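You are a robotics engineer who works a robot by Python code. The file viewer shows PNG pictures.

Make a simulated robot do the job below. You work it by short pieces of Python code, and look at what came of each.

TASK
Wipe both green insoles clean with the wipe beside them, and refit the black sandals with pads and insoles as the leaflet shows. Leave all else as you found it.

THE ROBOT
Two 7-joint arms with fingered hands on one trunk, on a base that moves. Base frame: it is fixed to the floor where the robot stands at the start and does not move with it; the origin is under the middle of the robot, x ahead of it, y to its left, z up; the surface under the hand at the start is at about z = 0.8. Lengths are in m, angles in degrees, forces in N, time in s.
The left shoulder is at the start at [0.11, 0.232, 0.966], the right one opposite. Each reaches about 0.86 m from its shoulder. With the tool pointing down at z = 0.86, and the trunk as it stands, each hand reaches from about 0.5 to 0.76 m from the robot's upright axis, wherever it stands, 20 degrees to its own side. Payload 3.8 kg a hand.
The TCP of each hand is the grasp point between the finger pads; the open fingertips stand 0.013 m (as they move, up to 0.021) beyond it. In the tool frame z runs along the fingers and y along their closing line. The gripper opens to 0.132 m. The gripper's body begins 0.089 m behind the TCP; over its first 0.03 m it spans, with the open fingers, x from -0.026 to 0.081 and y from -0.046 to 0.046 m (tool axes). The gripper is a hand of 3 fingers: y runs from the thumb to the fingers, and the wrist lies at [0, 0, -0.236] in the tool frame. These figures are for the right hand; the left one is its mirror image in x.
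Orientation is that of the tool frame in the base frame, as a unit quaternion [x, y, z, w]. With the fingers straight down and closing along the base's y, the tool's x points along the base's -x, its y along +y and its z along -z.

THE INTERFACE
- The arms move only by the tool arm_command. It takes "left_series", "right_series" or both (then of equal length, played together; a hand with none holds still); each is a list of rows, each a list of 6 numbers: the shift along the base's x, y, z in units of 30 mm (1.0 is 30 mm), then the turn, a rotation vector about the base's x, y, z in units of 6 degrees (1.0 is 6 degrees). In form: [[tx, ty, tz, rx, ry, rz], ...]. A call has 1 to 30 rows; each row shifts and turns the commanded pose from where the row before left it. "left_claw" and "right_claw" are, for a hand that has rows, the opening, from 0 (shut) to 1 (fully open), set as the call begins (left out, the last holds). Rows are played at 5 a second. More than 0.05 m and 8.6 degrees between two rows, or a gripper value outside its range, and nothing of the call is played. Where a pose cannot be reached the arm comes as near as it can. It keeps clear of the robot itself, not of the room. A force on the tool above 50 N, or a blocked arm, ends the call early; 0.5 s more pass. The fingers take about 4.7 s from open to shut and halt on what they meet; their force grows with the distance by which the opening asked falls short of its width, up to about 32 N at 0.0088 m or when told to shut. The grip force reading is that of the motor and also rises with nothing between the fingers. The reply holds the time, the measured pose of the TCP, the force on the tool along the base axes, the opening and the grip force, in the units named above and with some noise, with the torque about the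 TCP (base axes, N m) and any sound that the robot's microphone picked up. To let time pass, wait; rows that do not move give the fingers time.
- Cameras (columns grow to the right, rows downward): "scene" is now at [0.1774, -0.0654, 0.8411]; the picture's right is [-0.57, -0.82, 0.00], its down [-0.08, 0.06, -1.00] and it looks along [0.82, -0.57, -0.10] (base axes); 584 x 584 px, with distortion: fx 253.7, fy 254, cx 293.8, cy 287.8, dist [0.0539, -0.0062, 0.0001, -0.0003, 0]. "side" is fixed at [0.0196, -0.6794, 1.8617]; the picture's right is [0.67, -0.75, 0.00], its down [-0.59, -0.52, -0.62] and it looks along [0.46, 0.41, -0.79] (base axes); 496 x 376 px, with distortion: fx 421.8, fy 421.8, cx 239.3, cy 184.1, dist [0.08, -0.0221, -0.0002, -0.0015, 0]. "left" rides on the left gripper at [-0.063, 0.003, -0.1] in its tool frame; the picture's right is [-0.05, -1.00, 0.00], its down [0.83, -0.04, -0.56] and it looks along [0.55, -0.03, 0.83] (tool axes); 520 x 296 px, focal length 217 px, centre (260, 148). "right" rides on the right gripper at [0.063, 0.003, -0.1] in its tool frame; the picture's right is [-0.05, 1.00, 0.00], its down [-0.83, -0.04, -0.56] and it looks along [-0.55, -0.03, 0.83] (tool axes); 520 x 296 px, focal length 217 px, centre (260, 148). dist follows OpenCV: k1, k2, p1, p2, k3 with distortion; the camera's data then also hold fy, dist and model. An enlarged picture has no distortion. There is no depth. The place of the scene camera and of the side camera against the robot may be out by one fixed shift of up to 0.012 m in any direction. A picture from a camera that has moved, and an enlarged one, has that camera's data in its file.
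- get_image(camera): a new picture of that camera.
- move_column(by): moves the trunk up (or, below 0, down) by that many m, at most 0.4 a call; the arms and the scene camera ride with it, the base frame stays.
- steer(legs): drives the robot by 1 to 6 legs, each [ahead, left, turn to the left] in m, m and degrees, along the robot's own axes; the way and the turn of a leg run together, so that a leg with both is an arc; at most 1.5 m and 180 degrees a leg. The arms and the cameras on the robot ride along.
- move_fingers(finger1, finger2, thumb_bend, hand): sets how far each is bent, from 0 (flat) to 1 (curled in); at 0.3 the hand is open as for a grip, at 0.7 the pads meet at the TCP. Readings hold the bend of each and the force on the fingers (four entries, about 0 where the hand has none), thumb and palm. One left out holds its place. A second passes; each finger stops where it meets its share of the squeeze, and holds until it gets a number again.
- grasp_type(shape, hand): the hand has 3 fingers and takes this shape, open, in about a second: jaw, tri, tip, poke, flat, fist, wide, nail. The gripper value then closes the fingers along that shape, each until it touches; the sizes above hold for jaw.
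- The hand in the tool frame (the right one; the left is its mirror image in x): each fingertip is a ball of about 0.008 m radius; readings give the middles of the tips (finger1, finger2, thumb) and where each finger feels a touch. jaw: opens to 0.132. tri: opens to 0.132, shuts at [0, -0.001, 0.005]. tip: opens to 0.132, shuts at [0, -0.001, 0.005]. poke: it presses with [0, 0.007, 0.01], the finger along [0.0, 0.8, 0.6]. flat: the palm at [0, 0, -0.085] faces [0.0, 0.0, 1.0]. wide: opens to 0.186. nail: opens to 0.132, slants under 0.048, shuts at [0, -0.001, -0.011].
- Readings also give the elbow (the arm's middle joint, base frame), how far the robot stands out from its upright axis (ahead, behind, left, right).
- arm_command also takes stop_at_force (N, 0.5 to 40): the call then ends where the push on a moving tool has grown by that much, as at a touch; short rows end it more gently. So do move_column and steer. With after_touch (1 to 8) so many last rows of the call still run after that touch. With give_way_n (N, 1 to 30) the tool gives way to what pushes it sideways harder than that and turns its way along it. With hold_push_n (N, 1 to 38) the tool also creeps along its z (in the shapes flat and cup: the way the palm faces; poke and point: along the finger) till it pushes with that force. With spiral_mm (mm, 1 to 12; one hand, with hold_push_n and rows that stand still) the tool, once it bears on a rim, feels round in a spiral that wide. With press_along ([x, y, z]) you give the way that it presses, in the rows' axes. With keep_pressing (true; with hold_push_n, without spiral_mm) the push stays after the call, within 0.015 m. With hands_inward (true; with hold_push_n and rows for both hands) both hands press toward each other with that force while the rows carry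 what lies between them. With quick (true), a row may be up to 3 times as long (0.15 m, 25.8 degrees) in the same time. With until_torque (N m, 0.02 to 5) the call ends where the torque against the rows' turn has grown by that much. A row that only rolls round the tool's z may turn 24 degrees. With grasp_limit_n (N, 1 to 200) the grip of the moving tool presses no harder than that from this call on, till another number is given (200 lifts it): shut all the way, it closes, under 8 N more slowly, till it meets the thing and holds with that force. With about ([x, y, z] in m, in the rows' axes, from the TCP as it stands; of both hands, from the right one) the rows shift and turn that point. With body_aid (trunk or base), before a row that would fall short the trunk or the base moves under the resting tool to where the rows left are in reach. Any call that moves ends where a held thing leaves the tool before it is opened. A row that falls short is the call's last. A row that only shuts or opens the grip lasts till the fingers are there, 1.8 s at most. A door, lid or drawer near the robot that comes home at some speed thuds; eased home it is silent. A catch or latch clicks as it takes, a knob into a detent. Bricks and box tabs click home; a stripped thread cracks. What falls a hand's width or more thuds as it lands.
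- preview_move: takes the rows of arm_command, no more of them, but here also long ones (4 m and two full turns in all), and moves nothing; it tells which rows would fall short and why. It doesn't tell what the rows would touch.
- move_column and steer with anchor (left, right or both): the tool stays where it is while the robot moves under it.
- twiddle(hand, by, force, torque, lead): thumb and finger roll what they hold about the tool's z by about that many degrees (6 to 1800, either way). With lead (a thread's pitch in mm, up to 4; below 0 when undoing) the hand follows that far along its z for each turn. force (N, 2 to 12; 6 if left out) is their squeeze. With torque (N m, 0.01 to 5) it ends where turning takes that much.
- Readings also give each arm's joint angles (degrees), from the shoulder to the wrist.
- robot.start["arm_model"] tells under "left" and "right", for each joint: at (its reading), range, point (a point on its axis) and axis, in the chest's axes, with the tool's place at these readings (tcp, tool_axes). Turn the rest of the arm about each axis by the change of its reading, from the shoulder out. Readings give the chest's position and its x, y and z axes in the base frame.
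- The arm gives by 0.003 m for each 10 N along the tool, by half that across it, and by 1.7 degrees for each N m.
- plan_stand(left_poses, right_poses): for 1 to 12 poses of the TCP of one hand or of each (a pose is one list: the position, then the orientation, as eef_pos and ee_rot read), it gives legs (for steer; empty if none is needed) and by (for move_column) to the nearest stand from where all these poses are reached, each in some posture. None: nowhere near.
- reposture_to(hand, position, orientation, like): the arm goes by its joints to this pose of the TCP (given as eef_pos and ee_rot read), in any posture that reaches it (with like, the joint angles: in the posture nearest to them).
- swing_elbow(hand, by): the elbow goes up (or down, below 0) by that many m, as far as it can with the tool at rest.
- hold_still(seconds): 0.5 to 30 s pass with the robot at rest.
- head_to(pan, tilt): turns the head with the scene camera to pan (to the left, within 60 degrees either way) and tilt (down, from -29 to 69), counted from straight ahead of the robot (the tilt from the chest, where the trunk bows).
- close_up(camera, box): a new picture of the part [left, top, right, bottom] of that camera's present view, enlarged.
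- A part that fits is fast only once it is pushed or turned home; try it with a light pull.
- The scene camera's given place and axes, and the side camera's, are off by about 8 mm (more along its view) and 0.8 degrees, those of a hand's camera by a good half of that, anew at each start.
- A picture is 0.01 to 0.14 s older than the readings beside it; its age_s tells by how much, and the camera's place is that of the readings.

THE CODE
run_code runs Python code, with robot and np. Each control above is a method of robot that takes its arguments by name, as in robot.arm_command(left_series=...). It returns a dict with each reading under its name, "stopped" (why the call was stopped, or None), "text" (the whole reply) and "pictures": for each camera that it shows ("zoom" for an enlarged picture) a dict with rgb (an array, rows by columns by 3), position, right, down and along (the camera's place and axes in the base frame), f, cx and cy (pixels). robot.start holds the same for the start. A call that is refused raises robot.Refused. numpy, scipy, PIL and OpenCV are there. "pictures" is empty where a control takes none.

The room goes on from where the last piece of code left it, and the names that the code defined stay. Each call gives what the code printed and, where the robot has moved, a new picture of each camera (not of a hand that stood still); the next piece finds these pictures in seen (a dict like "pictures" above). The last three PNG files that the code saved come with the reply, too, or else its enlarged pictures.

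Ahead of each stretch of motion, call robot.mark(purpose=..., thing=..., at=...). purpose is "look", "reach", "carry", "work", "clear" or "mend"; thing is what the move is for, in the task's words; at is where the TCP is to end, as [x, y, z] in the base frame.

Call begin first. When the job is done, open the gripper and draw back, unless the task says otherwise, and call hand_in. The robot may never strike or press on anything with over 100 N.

Request:
begin()

```text
The code runs in /workdir/runs/start0.
time: 0.0
left_eef_pos: [0.4338, -0.0673, 0.9872]
left_ee_rot: [0.001, 1.0, 0.0, 0.0]
left_force: [-0.6, 0.2, 0.5]
left_moment: [0.03, 0.01, 0.01]
left_gripper_width: 0.1321
left_finger_force: 0.1
left_shape: jaw
left_bend: [0.3, 0.3, 0.3]
left_finger forces: [0.0, 0.0, 0.0, 0.0, 0.0, 0.0]
left_fingertips: [[-0.0117, 0.0738, 0.0052], [0.0121, 0.0736, 0.0057], [-0.0002, -0.075, 0.0047]]
left_joint angles: [144.6, 30.0, -56.2, 80.6, -71.9, 115.2, 0.4]
left_elbow: [0.4069, 0.2024, 1.0896]
right_eef_pos: [0.325, -0.4802, 0.9558]
right_ee_rot: [-0.001, 1.0, 0.001, 0.0]
right_force: [0.8, 0.8, 0.6]
right_moment: [0.01, 0.04, 0.01]
right_gripper_width: 0.1319
right_finger_force: 0.1
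right_shape: jaw
right_bend: [0.3, 0.3, 0.3]
right_finger forces: [0.0, 0.0, 0.0, 0.0, 0.1, 0.1]
right_fingertips: [[0.0112, 0.074, 0.0047], [-0.0118, 0.0741, 0.0047], [0.0003, -0.0751, 0.0046]]
right_joint angles: [-56.1, 92.5, 121.1, 106.5, -65.1, 115.2, 111.2]
right_elbow: [0.0695, -0.55, 1.0532]
trunk travel left (down, up): [-0.25, 0.231]
robot x, y, heading: [0.0002, -0.0006, 0.3]
stands out: [0.521, 0.298, 0.296, 0.62]
chest position: [0.0641, -0.0007, 0.956]
chest axes: [[0.8161, 0.0, -0.578], [0.0, 1.0, 0.0], [0.578, 0.0, 0.8161]]
head pan, tilt: [-34.9, 5.6]
at 0 s; pictures: scene, right, left, side
```

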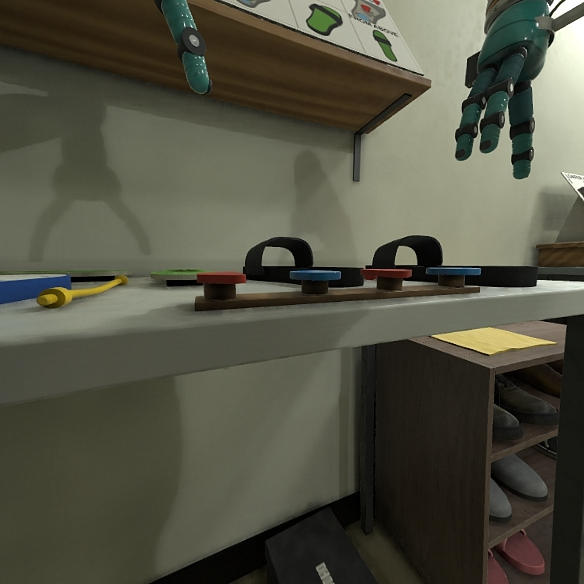

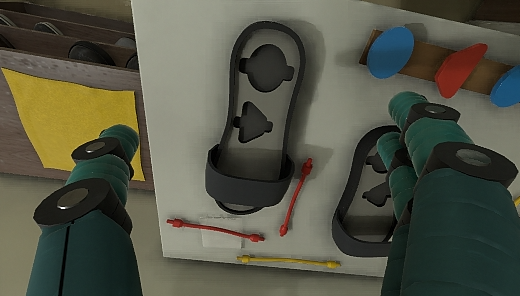

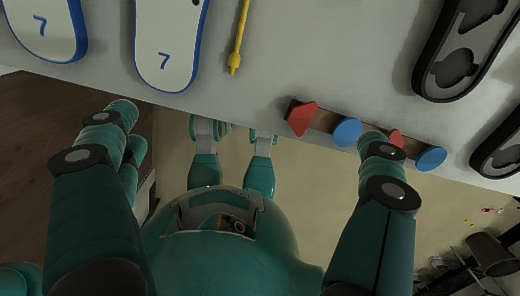

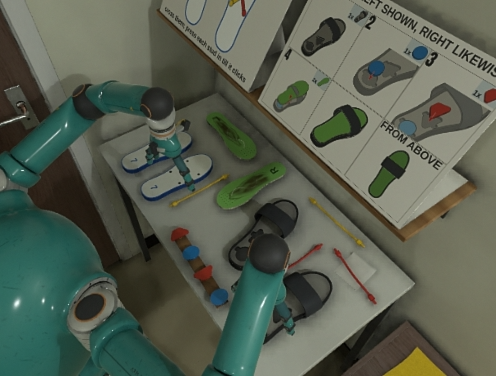

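```python
print(robot.start.keys())
print(robot.start['arm_model'])
from PIL import Image
def sv(p,name,scale=1):
    im=Image.fromarray(p['rgb'])
    if scale!=1: im=im.resize((int(im.width*scale),int(im.height*scale)),Image.LANCZOS)
    im.save(name)
r=robot.close_up(camera='side',box=[260,0,496,230]); print(r['text']); z=r['pictures']['zoom']; print(z['rgb'].shape,{k:v for k,v in z.items() if k!='rgb'}); sv(z,'a.png')
r=robot.close_up(camera='side',box=[110,90,300,260]); sv(r['pictures']['zoom'],'b.png')
r=robot.close_up(camera='side',box=[160,170,420,376]); sv(r['pictures']['zoom'],'c.png')
```

```text
dict_keys(['stopped', 'text', 'time', 'left_eef_pos', 'left_ee_rot', 'left_force', 'left_moment', 'left_gripper_width', 'left_finger_force', 'left_shape', 'left_bend', 'left_finger forces', 'left_fingertips', 'left_joint angles', 'left_elbow', 'right_eef_pos', 'right_ee_rot', 'right_force', 'right_moment', 'right_gripper_width', 'right_finger_force', 'right_shape', 'right_bend', 'right_finger forces', 'right_fingertips', 'right_joint angles', 'right_elbow', 'trunk travel left (down, up)', 'robot x, y, heading', 'stands out', 'chest position', 'chest axes', 'head pan, tilt', 'pictures', 'arm_model'])
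{'left': {'at': [144.64, 30.03, -56.2, 80.57, -71.87, 115.16, 0.35], 'range': [[-66.0, 170.0], [-23.0, 147.0], [-147.0, 147.0], [2.0, 144.0], [-164.0, 164.0], [-115.0, 115.0], [-172.0, 172.0]], 'point': [[0.02, 0.1739, 0.0], [0.0318, 0.232, 0.0354], [0.0864, 0.2298, 0.1152], [0.2034, 0.1976, 0.3077], [0.1978, 0.1152, 0.3636], [0.1472, -0.0679, 0.4333], [0.179, -0.068, 0.3884]], 'axis': [[0.0, -0.9553, -0.2955], [-0.8156, -0.171, 0.5528], [-0.5642, 0.0227, -0.8253], [0.7493, -0.4059, -0.5233], [0.2498, 0.905, -0.3443], [0.8161, -0.0054, 0.5779], [-0.5779, 0.0002, 0.8161]], 'slides': [False, False, False, False, False, False, False], 'tcp': [0.2838, -0.068, 0.2404], 'tool_axes': [[-0.8161, -0.0008, -0.5779], [-0.0005, 1.0, -0.0006], [0.5779, -0.0002, -0.8161]]}, 'right': {'at': [-56.08, 92.48, 121.07, 106.52, -65.15, 115.16, 111.21], 'range': [[-66.0, 170.0], [-23.0, 147.0], [-147.0, 147.0], [2.0, 144.0], [-164.0, 164.0], [-115.0, 115.0], [-172.0, 172.0]], 'point': [[0.02, -0.1739, 0.0], [0.0031, -0.2403, 0.0086], [-0.0173, -0.3337, 0.0232], [-0.053, -0.55, 0.0842], [-0.0135, -0.5457, 0.1756], [0.0762, -0.4794, 0.3445], [0.108, -0.4794, 0.2996]], 'axis': [[0.0, -0.9553, 0.2955], [-0.558, 0.2452, 0.7928], [-0.2106, -0.9659, 0.1505], [-0.8922, 0.2529, 0.3742], [0.4429, 0.3278, 0.8345], [-0.2948, 0.9323, -0.2097], [0.578, -0.0008, -0.816]], 'slides': [False, False, False, False, False, False, False], 'tcp': [0.2128, -0.4796, 0.1517], 'tool_axes': [[-0.816, 0.0, -0.578], [0.0005, 1.0, -0.0006], [0.578, -0.0008, -0.816]]}}
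1.65 times; it has an f, cx and cy of its own
(375, 496, 3) {'position': array([ 0.0196, -0.6794,  1.8617]), 'right': array([ 0.6657, -0.7462,  0.    ]), 'down': array([-0.5874, -0.524 , -0.6167]), 'along': array([ 0.4602,  0.4106, -0.7872]), 'f': 695.9, 'cx': 77.9, 'cy': 299.4, 'age_s': 0.112}
at 0 s; pictures: a.png, b.png, c.png
```

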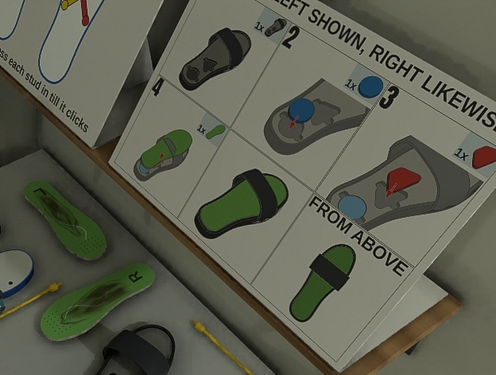

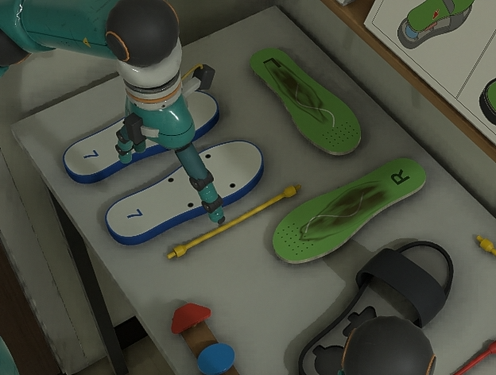

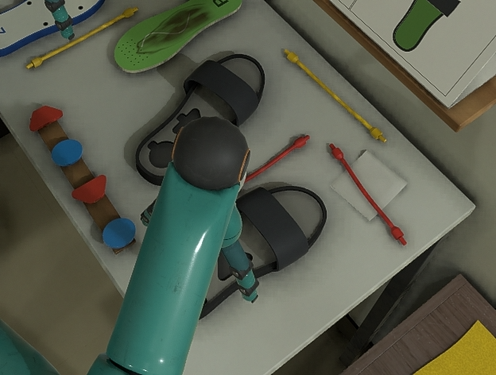

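```python
def cu(cam,box,name,scale=2):
    r=robot.close_up(camera=cam,box=box); z=r['pictures']['zoom']; sv(z,name,scale); return z
cu('side',[265,0,385,90],'a.png')
cu('side',[255,55,375,155],'b.png')
cu('side',[380,60,496,160],'c.png')
```

```text
at 0 s; pictures: a.png, b.png, c.png
```

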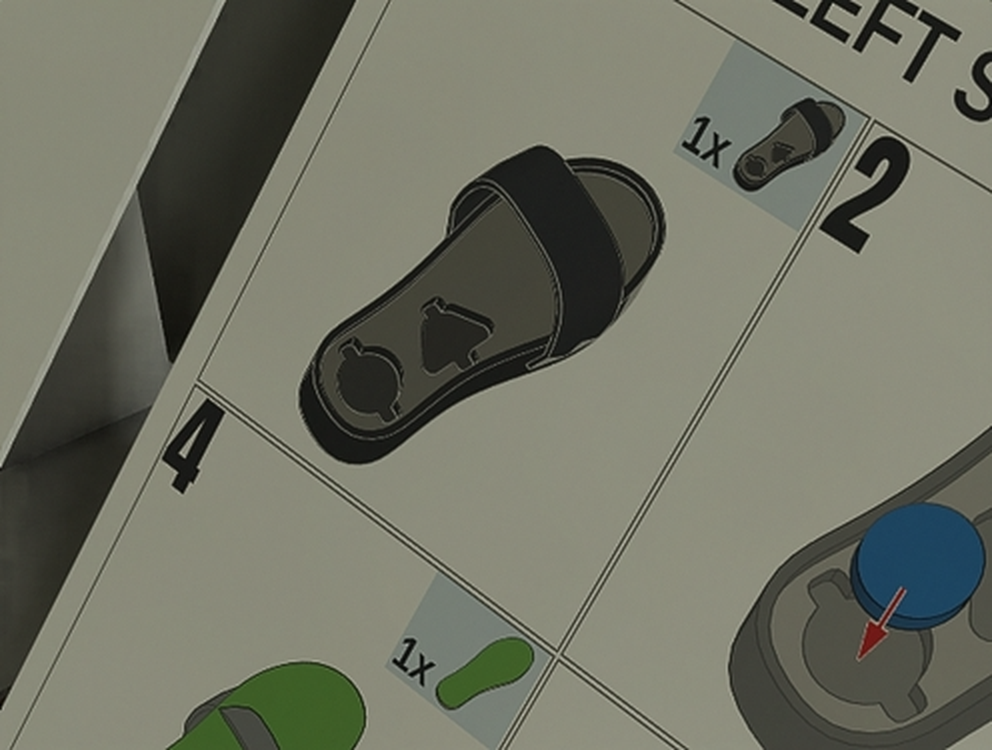

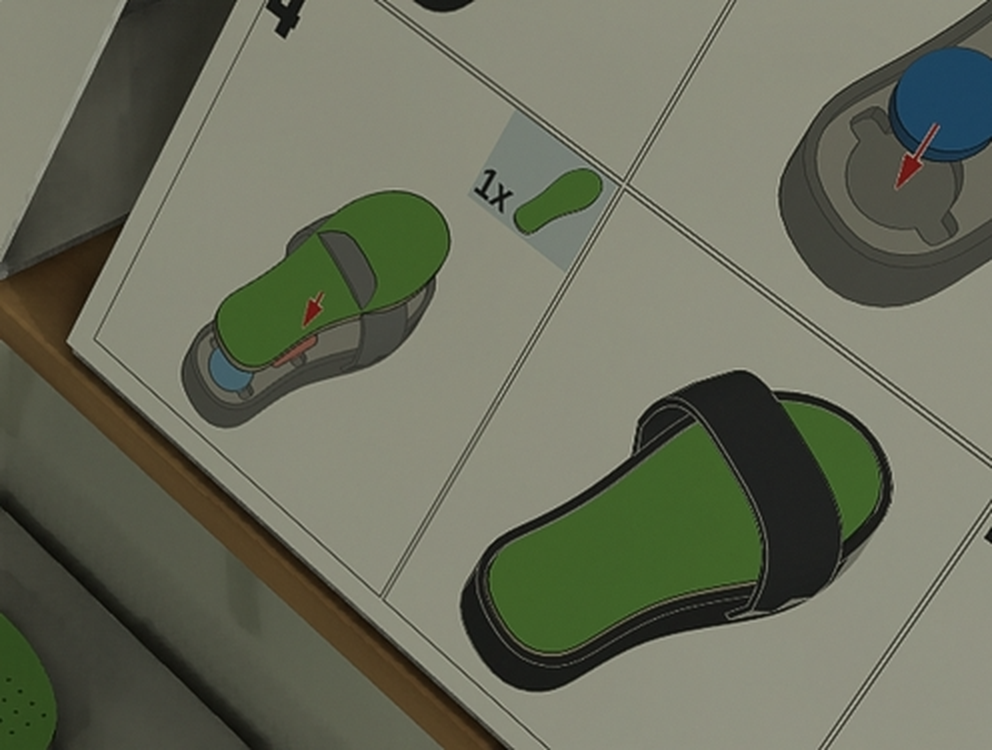

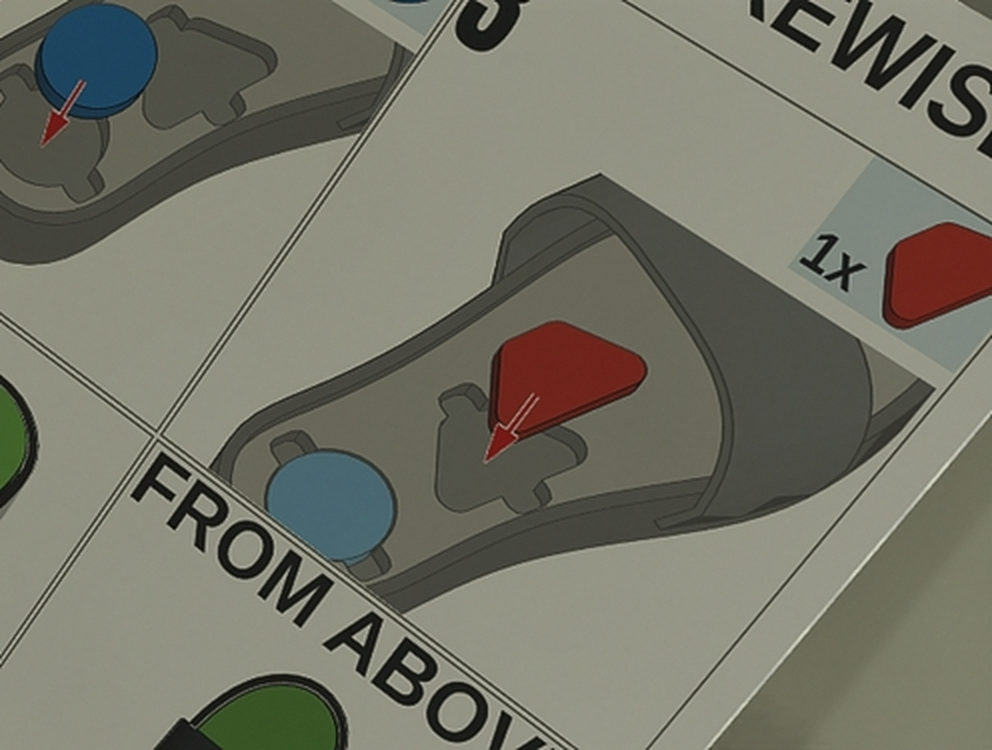

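```python
cu('side',[315,235,405,310],'a.png')
cu('side',[195,105,305,215],'b.png')
cu('side',[340,120,450,220],'c.png')
```

```text
at 0 s; pictures: a.png, b.png, c.png
```

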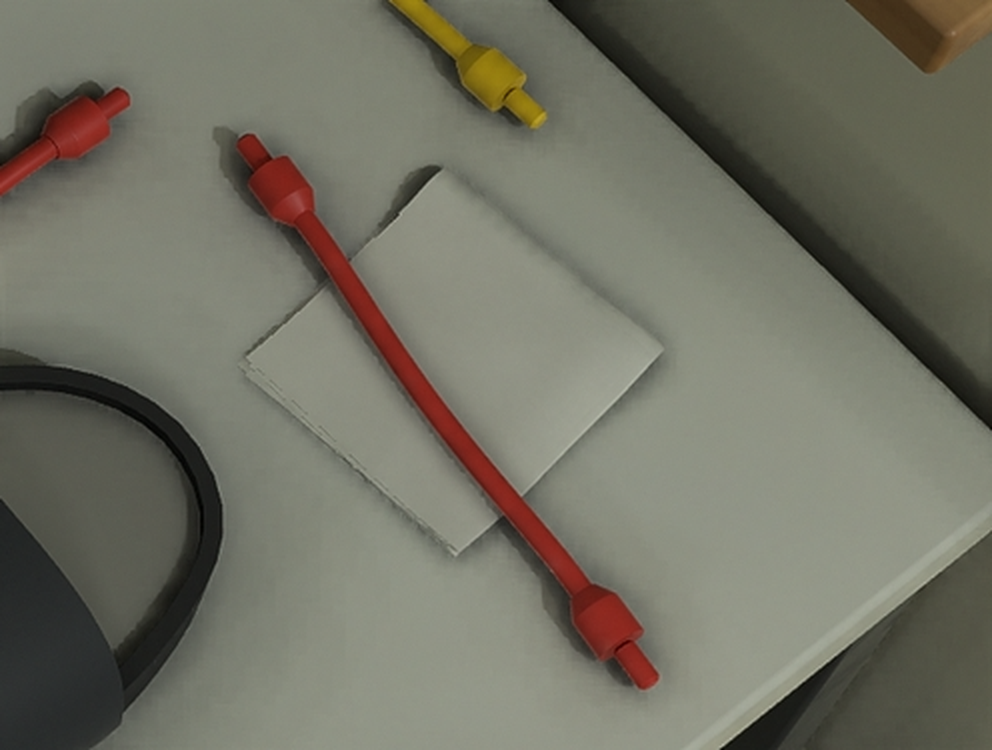

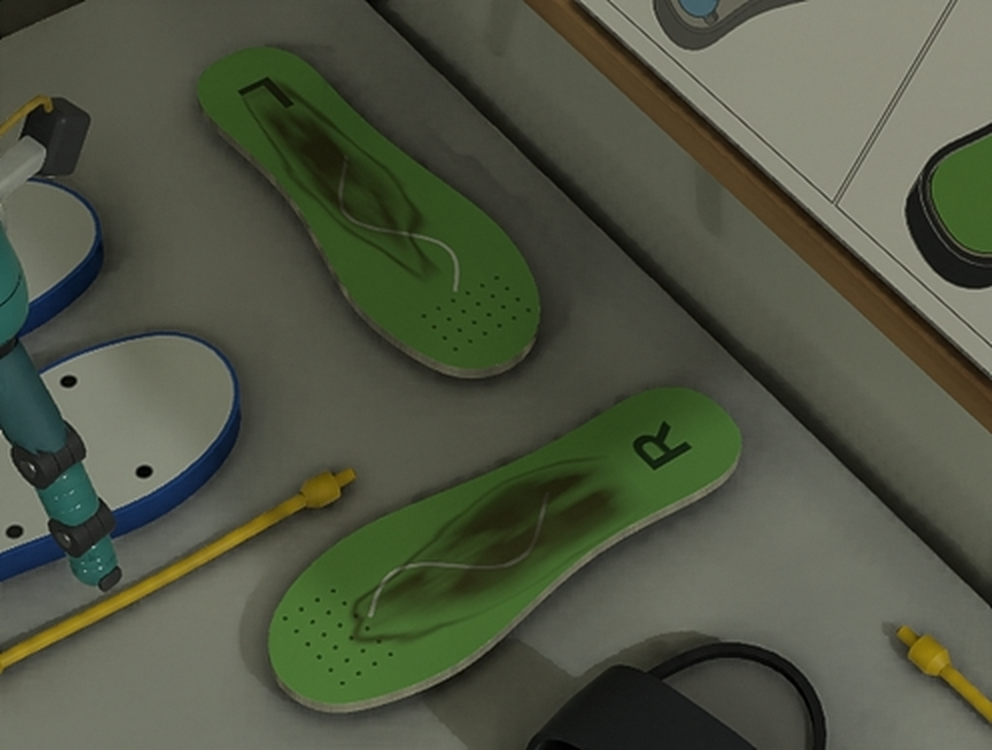

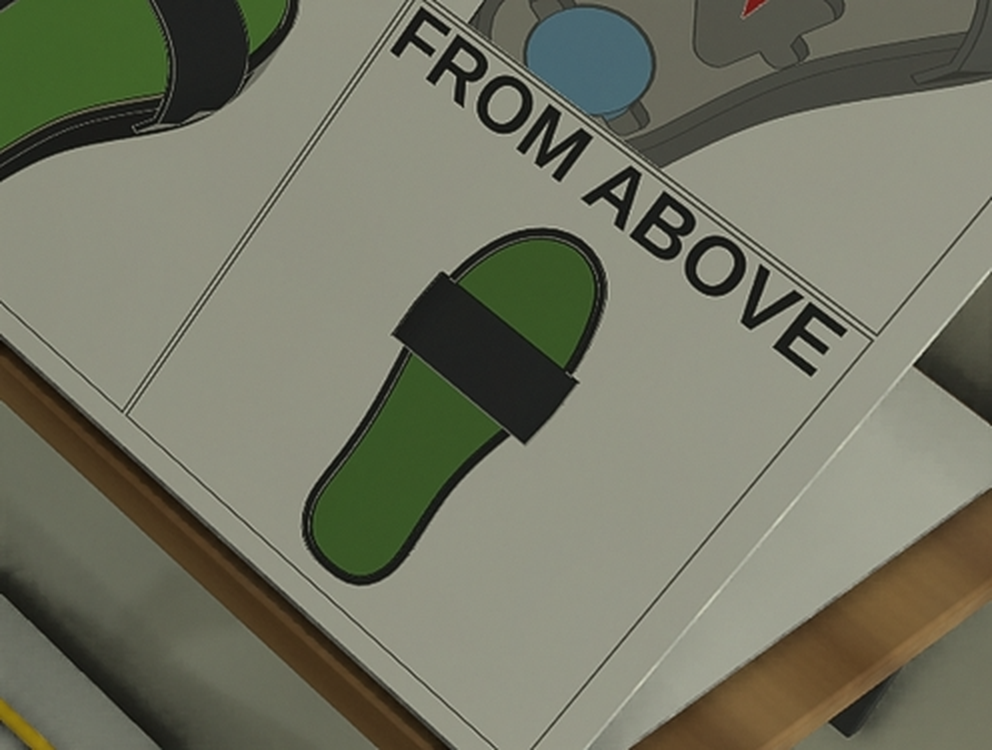

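```python
cu('right',[150,140,350,280],'a.png')
cu('right',[170,10,370,160],'b.png')
cu('scene',[130,200,380,330],'c.png')
```

```text
at 0 s; pictures: a.png, b.png, c.png
```

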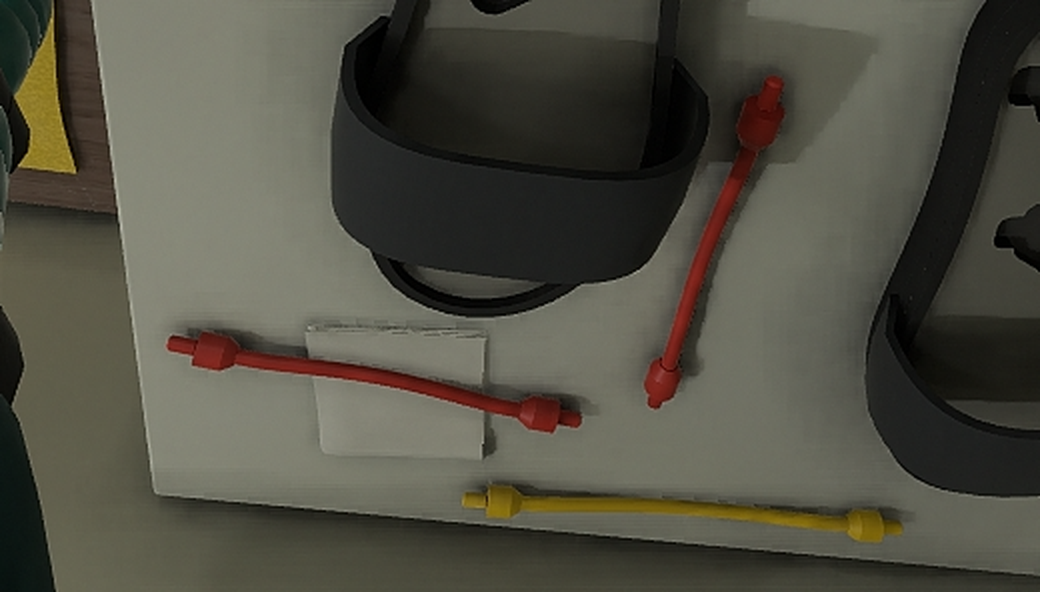

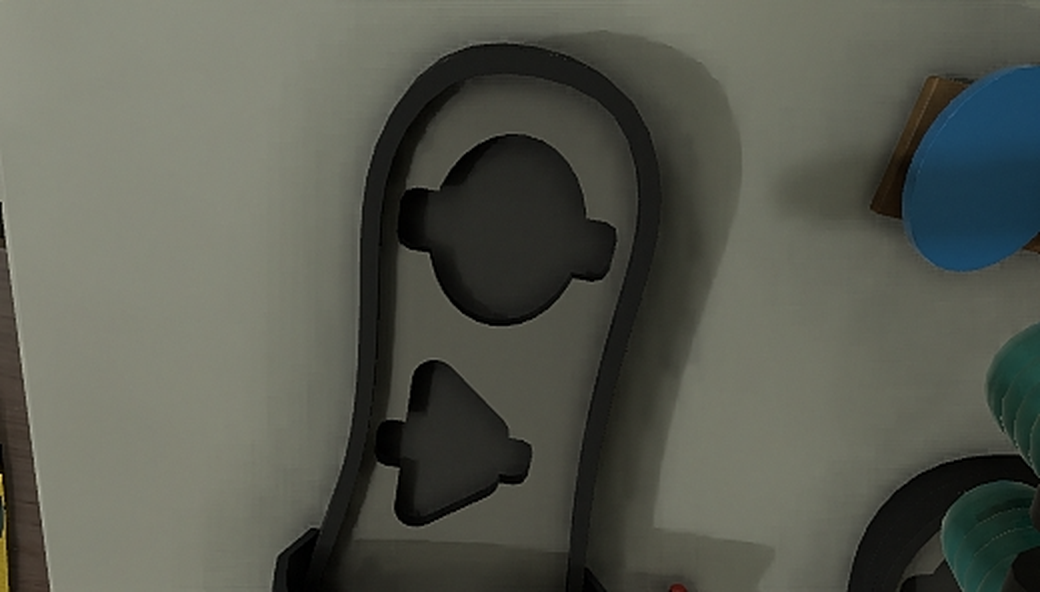

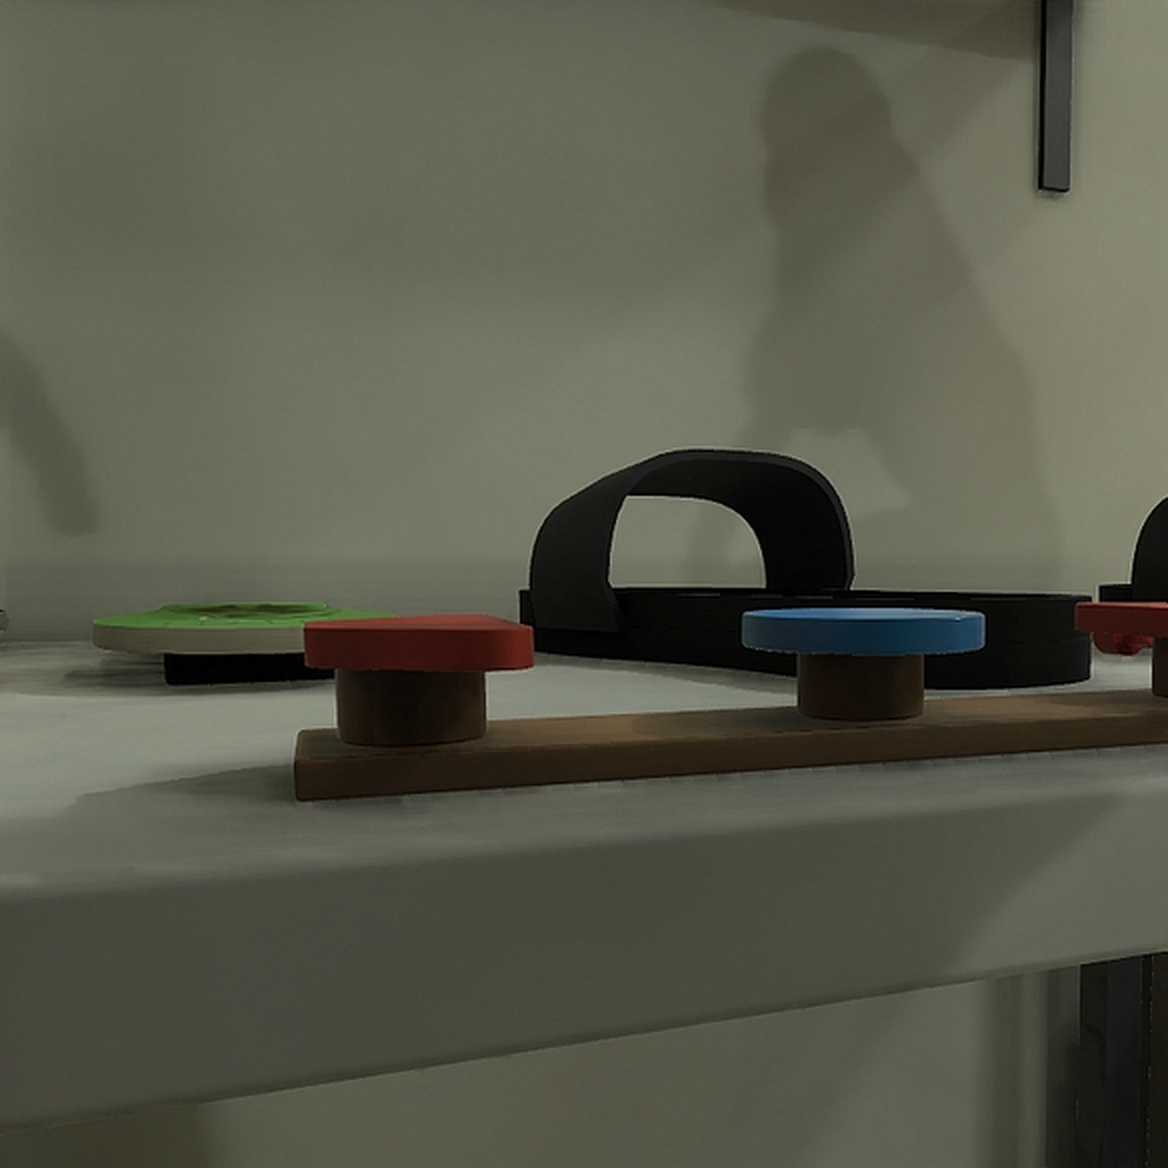

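```python
import cv2, pickle, os
from scipy.spatial.transform import Rotation as Rot
from PIL import ImageDraw
def camK(p):
    return np.array([[p['f'],0,p['cx']],[0,p.get('fy',p['f']),p['cy']],[0,0,1.]]), np.array(p.get('dist',[0,0,0,0,0]),float)
def camR(p):
    return np.array([p['right'],p['down'],p['along']],float)
def proj(p,X):
    X=np.atleast_2d(np.array(X,float)); K,d=camK(p)
    Xc=(X-np.array(p['position']))@camR(p).T
    x=Xc[:,0]/Xc[:,2]; y=Xc[:,1]/Xc[:,2]; r2=x*x+y*y
    k1,k2,p1,p2,k3=d[:5]
    rad=1+k1*r2+k2*r2*r2+k3*r2**3
    xd=x*rad+2*p1*x*y+p2*(r2+2*x*x); yd=y*rad+p1*(r2+2*y*y)+2*p2*x*y
    return np.stack([K[0,0]*xd+K[0,2],K[1,1]*yd+K[1,2]],1)
def ray(p,uv):
    uv=np.atleast_2d(np.array(uv,float)); K,d=camK(p)
    n=cv2.undistortPoints(uv.reshape(-1,1,2),K,d).reshape(-1,2)
    D=np.c_[n,np.ones(len(n))]@camR(p)
    return D/np.linalg.norm(D,axis=1,keepdims=True)
def onz(p,uv,z):
    D=ray(p,uv); o=np.array(p['position']); t=(z-o[2])/D[:,2]
    return o+D*t[:,None]
def tri(obs):
    A=np.zeros((3,3));b=np.zeros(3)
    for p,uv in obs:
        d=ray(p,uv)[0];M=np.eye(3)-np.outer(d,d);A+=M;b+=M@np.array(p['position'])
    X=np.linalg.solve(A,b)
    res=[np.linalg.norm(np.cross(X-np.array(p['position']),ray(p,uv)[0])) for p,uv in obs]
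    return X,np.round(res,4)
def ortho(p,xr,yr,z,res=0.001):
    # picture: up=+x, left=+y
    xs=np.arange(xr[1],xr[0],-res); ys=np.arange(yr[1],yr[0],-res)
    Xg,Yg=np.meshgrid(xs,ys,indexing='ij')
    P=np.c_[Xg.ravel(),Yg.ravel(),np.full(Xg.size,z)]
    uv=proj(p,P).astype(np.float32)
    front=((P-np.array(p['position']))@np.array(p['along']))>0
    uv[~front]=-10
    return cv2.remap(p['rgb'],uv[:,0].reshape(Xg.shape),uv[:,1].reshape(Xg.shape),cv2.INTER_CUBIC)
def grid(img,xr,yr,res,step=0.05,col=(255,255,0)):
    im=Image.fromarray(img).convert('RGBA'); ov=Image.new('RGBA',im.size,(0,0,0,0)); d=ImageDraw.Draw(ov)
    for x in np.arange(np.ceil(xr[0]/step)*step,xr[1],step):
        v=(xr[1]-x)/res; d.line([(0,v),(im.width,v)],fill=col+(70,)); d.text((2,v),'%.2f'%x,fill=col+(255,))
    for y in np.arange(np.ceil(yr[0]/step)*step,yr[1],step):
        u=(yr[1]-y)/res; d.line([(u,0),(u,im.height)],fill=col+(70,)); d.text((u+1,2),'%.2f'%y,fill=col+(255,))
    return Image.alpha_composite(im,ov).convert('RGB')
def gam(img,g=0.7):
    return (255*(img/255.)**g).astype(np.uint8)
S0=robot.start['pictures']
for k,v in S0.items(): print(k,{a:b for a,b in v.items() if a!='rgb'})
def mosaic(cam,boxes):
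    return [robot.close_up(camera=cam,box=b)['pictures']['zoom'] for b in boxes]
def ortho_multi(ps,xr,yr,z,res):
    out=None
    for p in ps:
        o=ortho(p,xr,yr,z,res)
        q=dict(p); q['rgb']=np.full(p['rgb'].shape,255,np.uint8); m=ortho(q,xr,yr,z,res)[:,:,0]>=255
        m=cv2.erode(m.astype(np.uint8),np.ones((5,5)))>0
        if out is None: out=np.zeros_like(o)
        out[m]=o[m]
    return out
boxes=[[x,y,x+110,y+84] for x in (90,165,240,315) for y in (80,150,220,290)]
side0=mosaic('side',boxes)
xr=(0.1,0.9);yr=(-0.75,0.35)
grid(gam(ortho_multi(side0,xr,yr,0.81,0.001)),xr,yr,0.001).save('a.png')
```

```text
scene {'position': array([ 0.1774, -0.0654,  0.8411]), 'right': array([-0.5715, -0.8206,  0.    ]), 'down': array([-0.0794,  0.0553, -0.9953]), 'along': array([ 0.8167, -0.5689, -0.0968]), 'f': 253.7, 'cx': 293.8, 'cy': 287.8, 'fy': 254.0, 'dist': array([ 0.0539, -0.0062,  0.0001, -0.0003,  0.    ]), 'model': 'radial', 'age_s': 0.093}
right {'position': array([ 0.2614, -0.4764,  1.0572]), 'right': array([ 0.0515,  0.9986, -0.001 ]), 'down': array([ 0.8294, -0.0422,  0.5571]), 'along': array([ 0.5563, -0.0294, -0.8305]), 'f': 216.6, 'cx': 260.0, 'cy': 148.0, 'age_s': 0.097}
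left {'position': array([ 0.4979, -0.0656,  1.0889]), 'right': array([ 5.190e-02, -9.986e-01,  5.000e-04]), 'down': array([-0.8311, -0.0429,  0.5544]), 'along': array([-0.5537, -0.0292, -0.8323]), 'f': 216.6, 'cx': 260.0, 'cy': 148.0, 'age_s': 0.112}
side {'position': array([ 0.0196, -0.6794,  1.8617]), 'right': array([ 0.6657, -0.7462,  0.    ]), 'down': array([-0.5874, -0.524 , -0.6167]), 'along': array([ 0.4602,  0.4106, -0.7872]), 'f': 421.8, 'cx': 239.3, 'cy': 184.1, 'fy': 421.8, 'dist': array([ 0.08  , -0.0221, -0.0002, -0.0015,  0.    ]), 'model': 'radial', 'age_s': 0.112}
at 0 s; pictures: a.png
```

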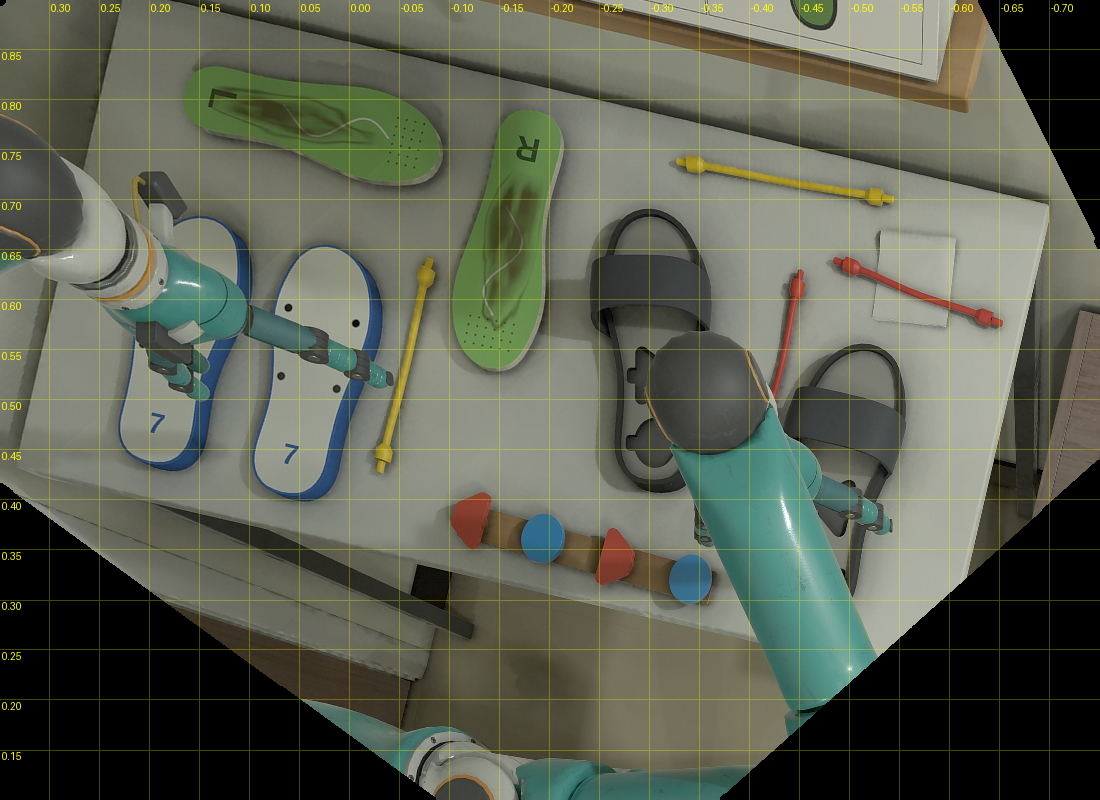

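```python
rb=[[x,y,x+150,y+86] for x in (0,125,250,370) for y in (0,70,140,210)]
right0=mosaic('right',rb); left0=mosaic('left',rb)
xr=(0.15,0.8);yr=(-0.75,-0.05)
grid(gam(ortho_multi(right0,xr,yr,0.81,0.0007)),xr,yr,0.0007).save('a.png')
xr=(0.15,0.6);yr=(-0.55,0.25)
grid(gam(ortho_multi(left0,xr,yr,0.81,0.0007)),xr,yr,0.0007).save('b.png')
z=cu('scene',[200,0,500,300],'c.png')
print(tri([(S0['side'],(403,234)),(S0['scene'],(431,80))]))
```

```text
(array([ 0.49998465, -0.63484537,  1.21954355]), array([0.0033, 0.0033]))
at 0 s; pictures: a.png, b.png, c.png
```

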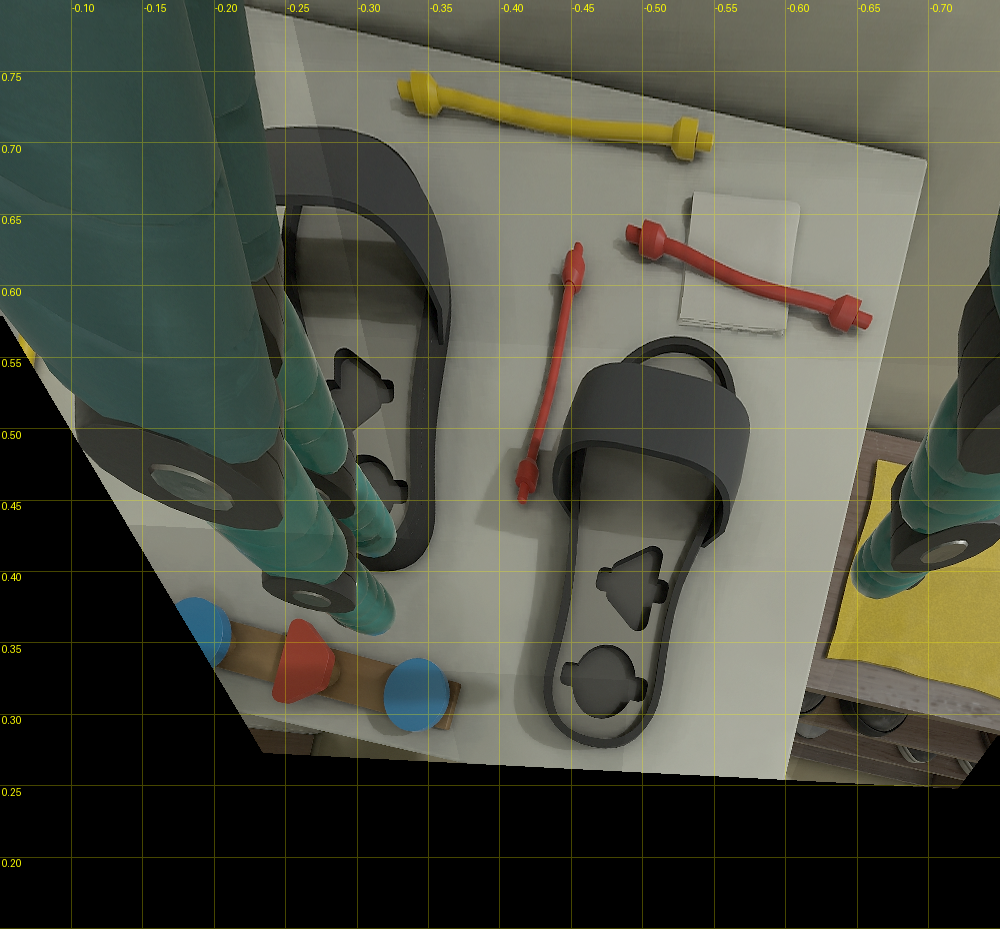

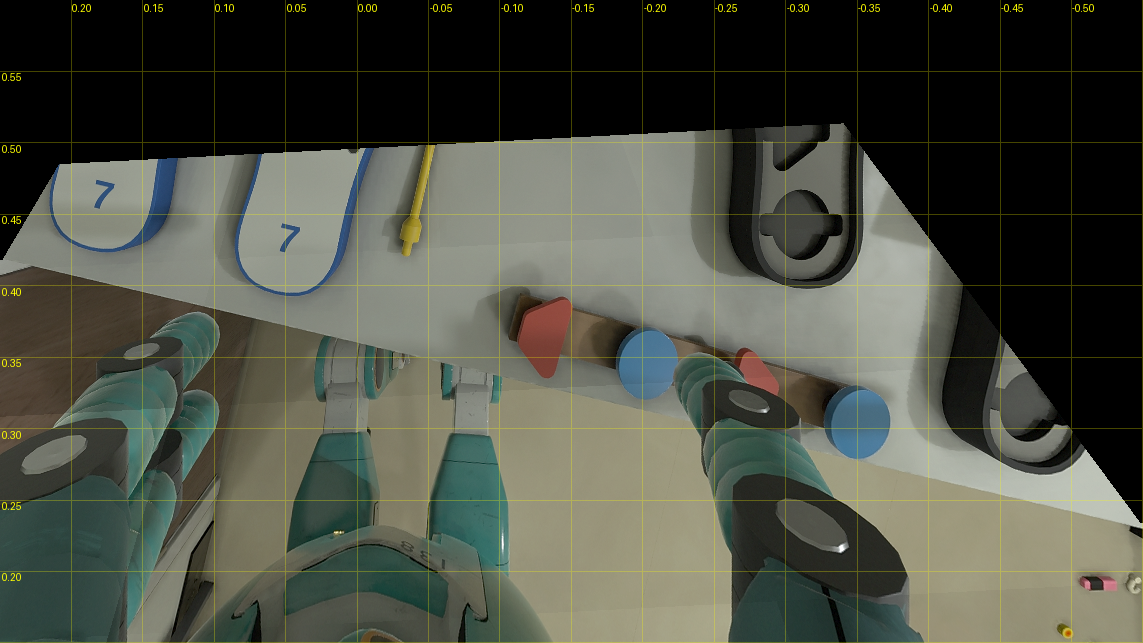

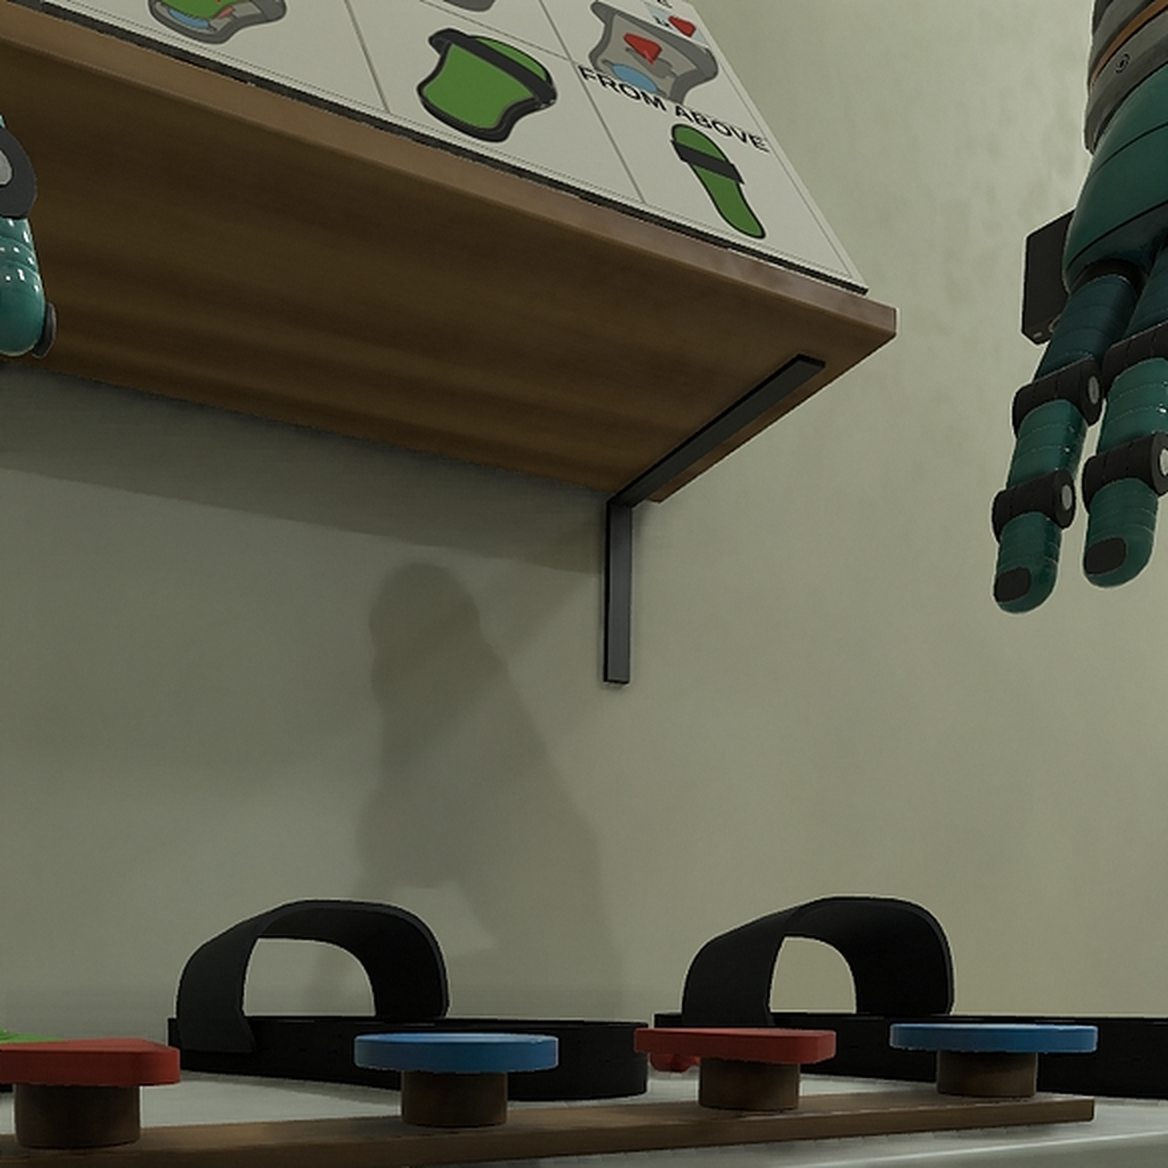

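```python
z1=cu('right',[185,205,265,255],'a.png')
z2=cu('scene',[0,200,240,340],'b.png')
z3=cu('side',[0,130,300,376],'c.png')
```

```text
at 0 s; pictures: a.png, b.png, c.png
```

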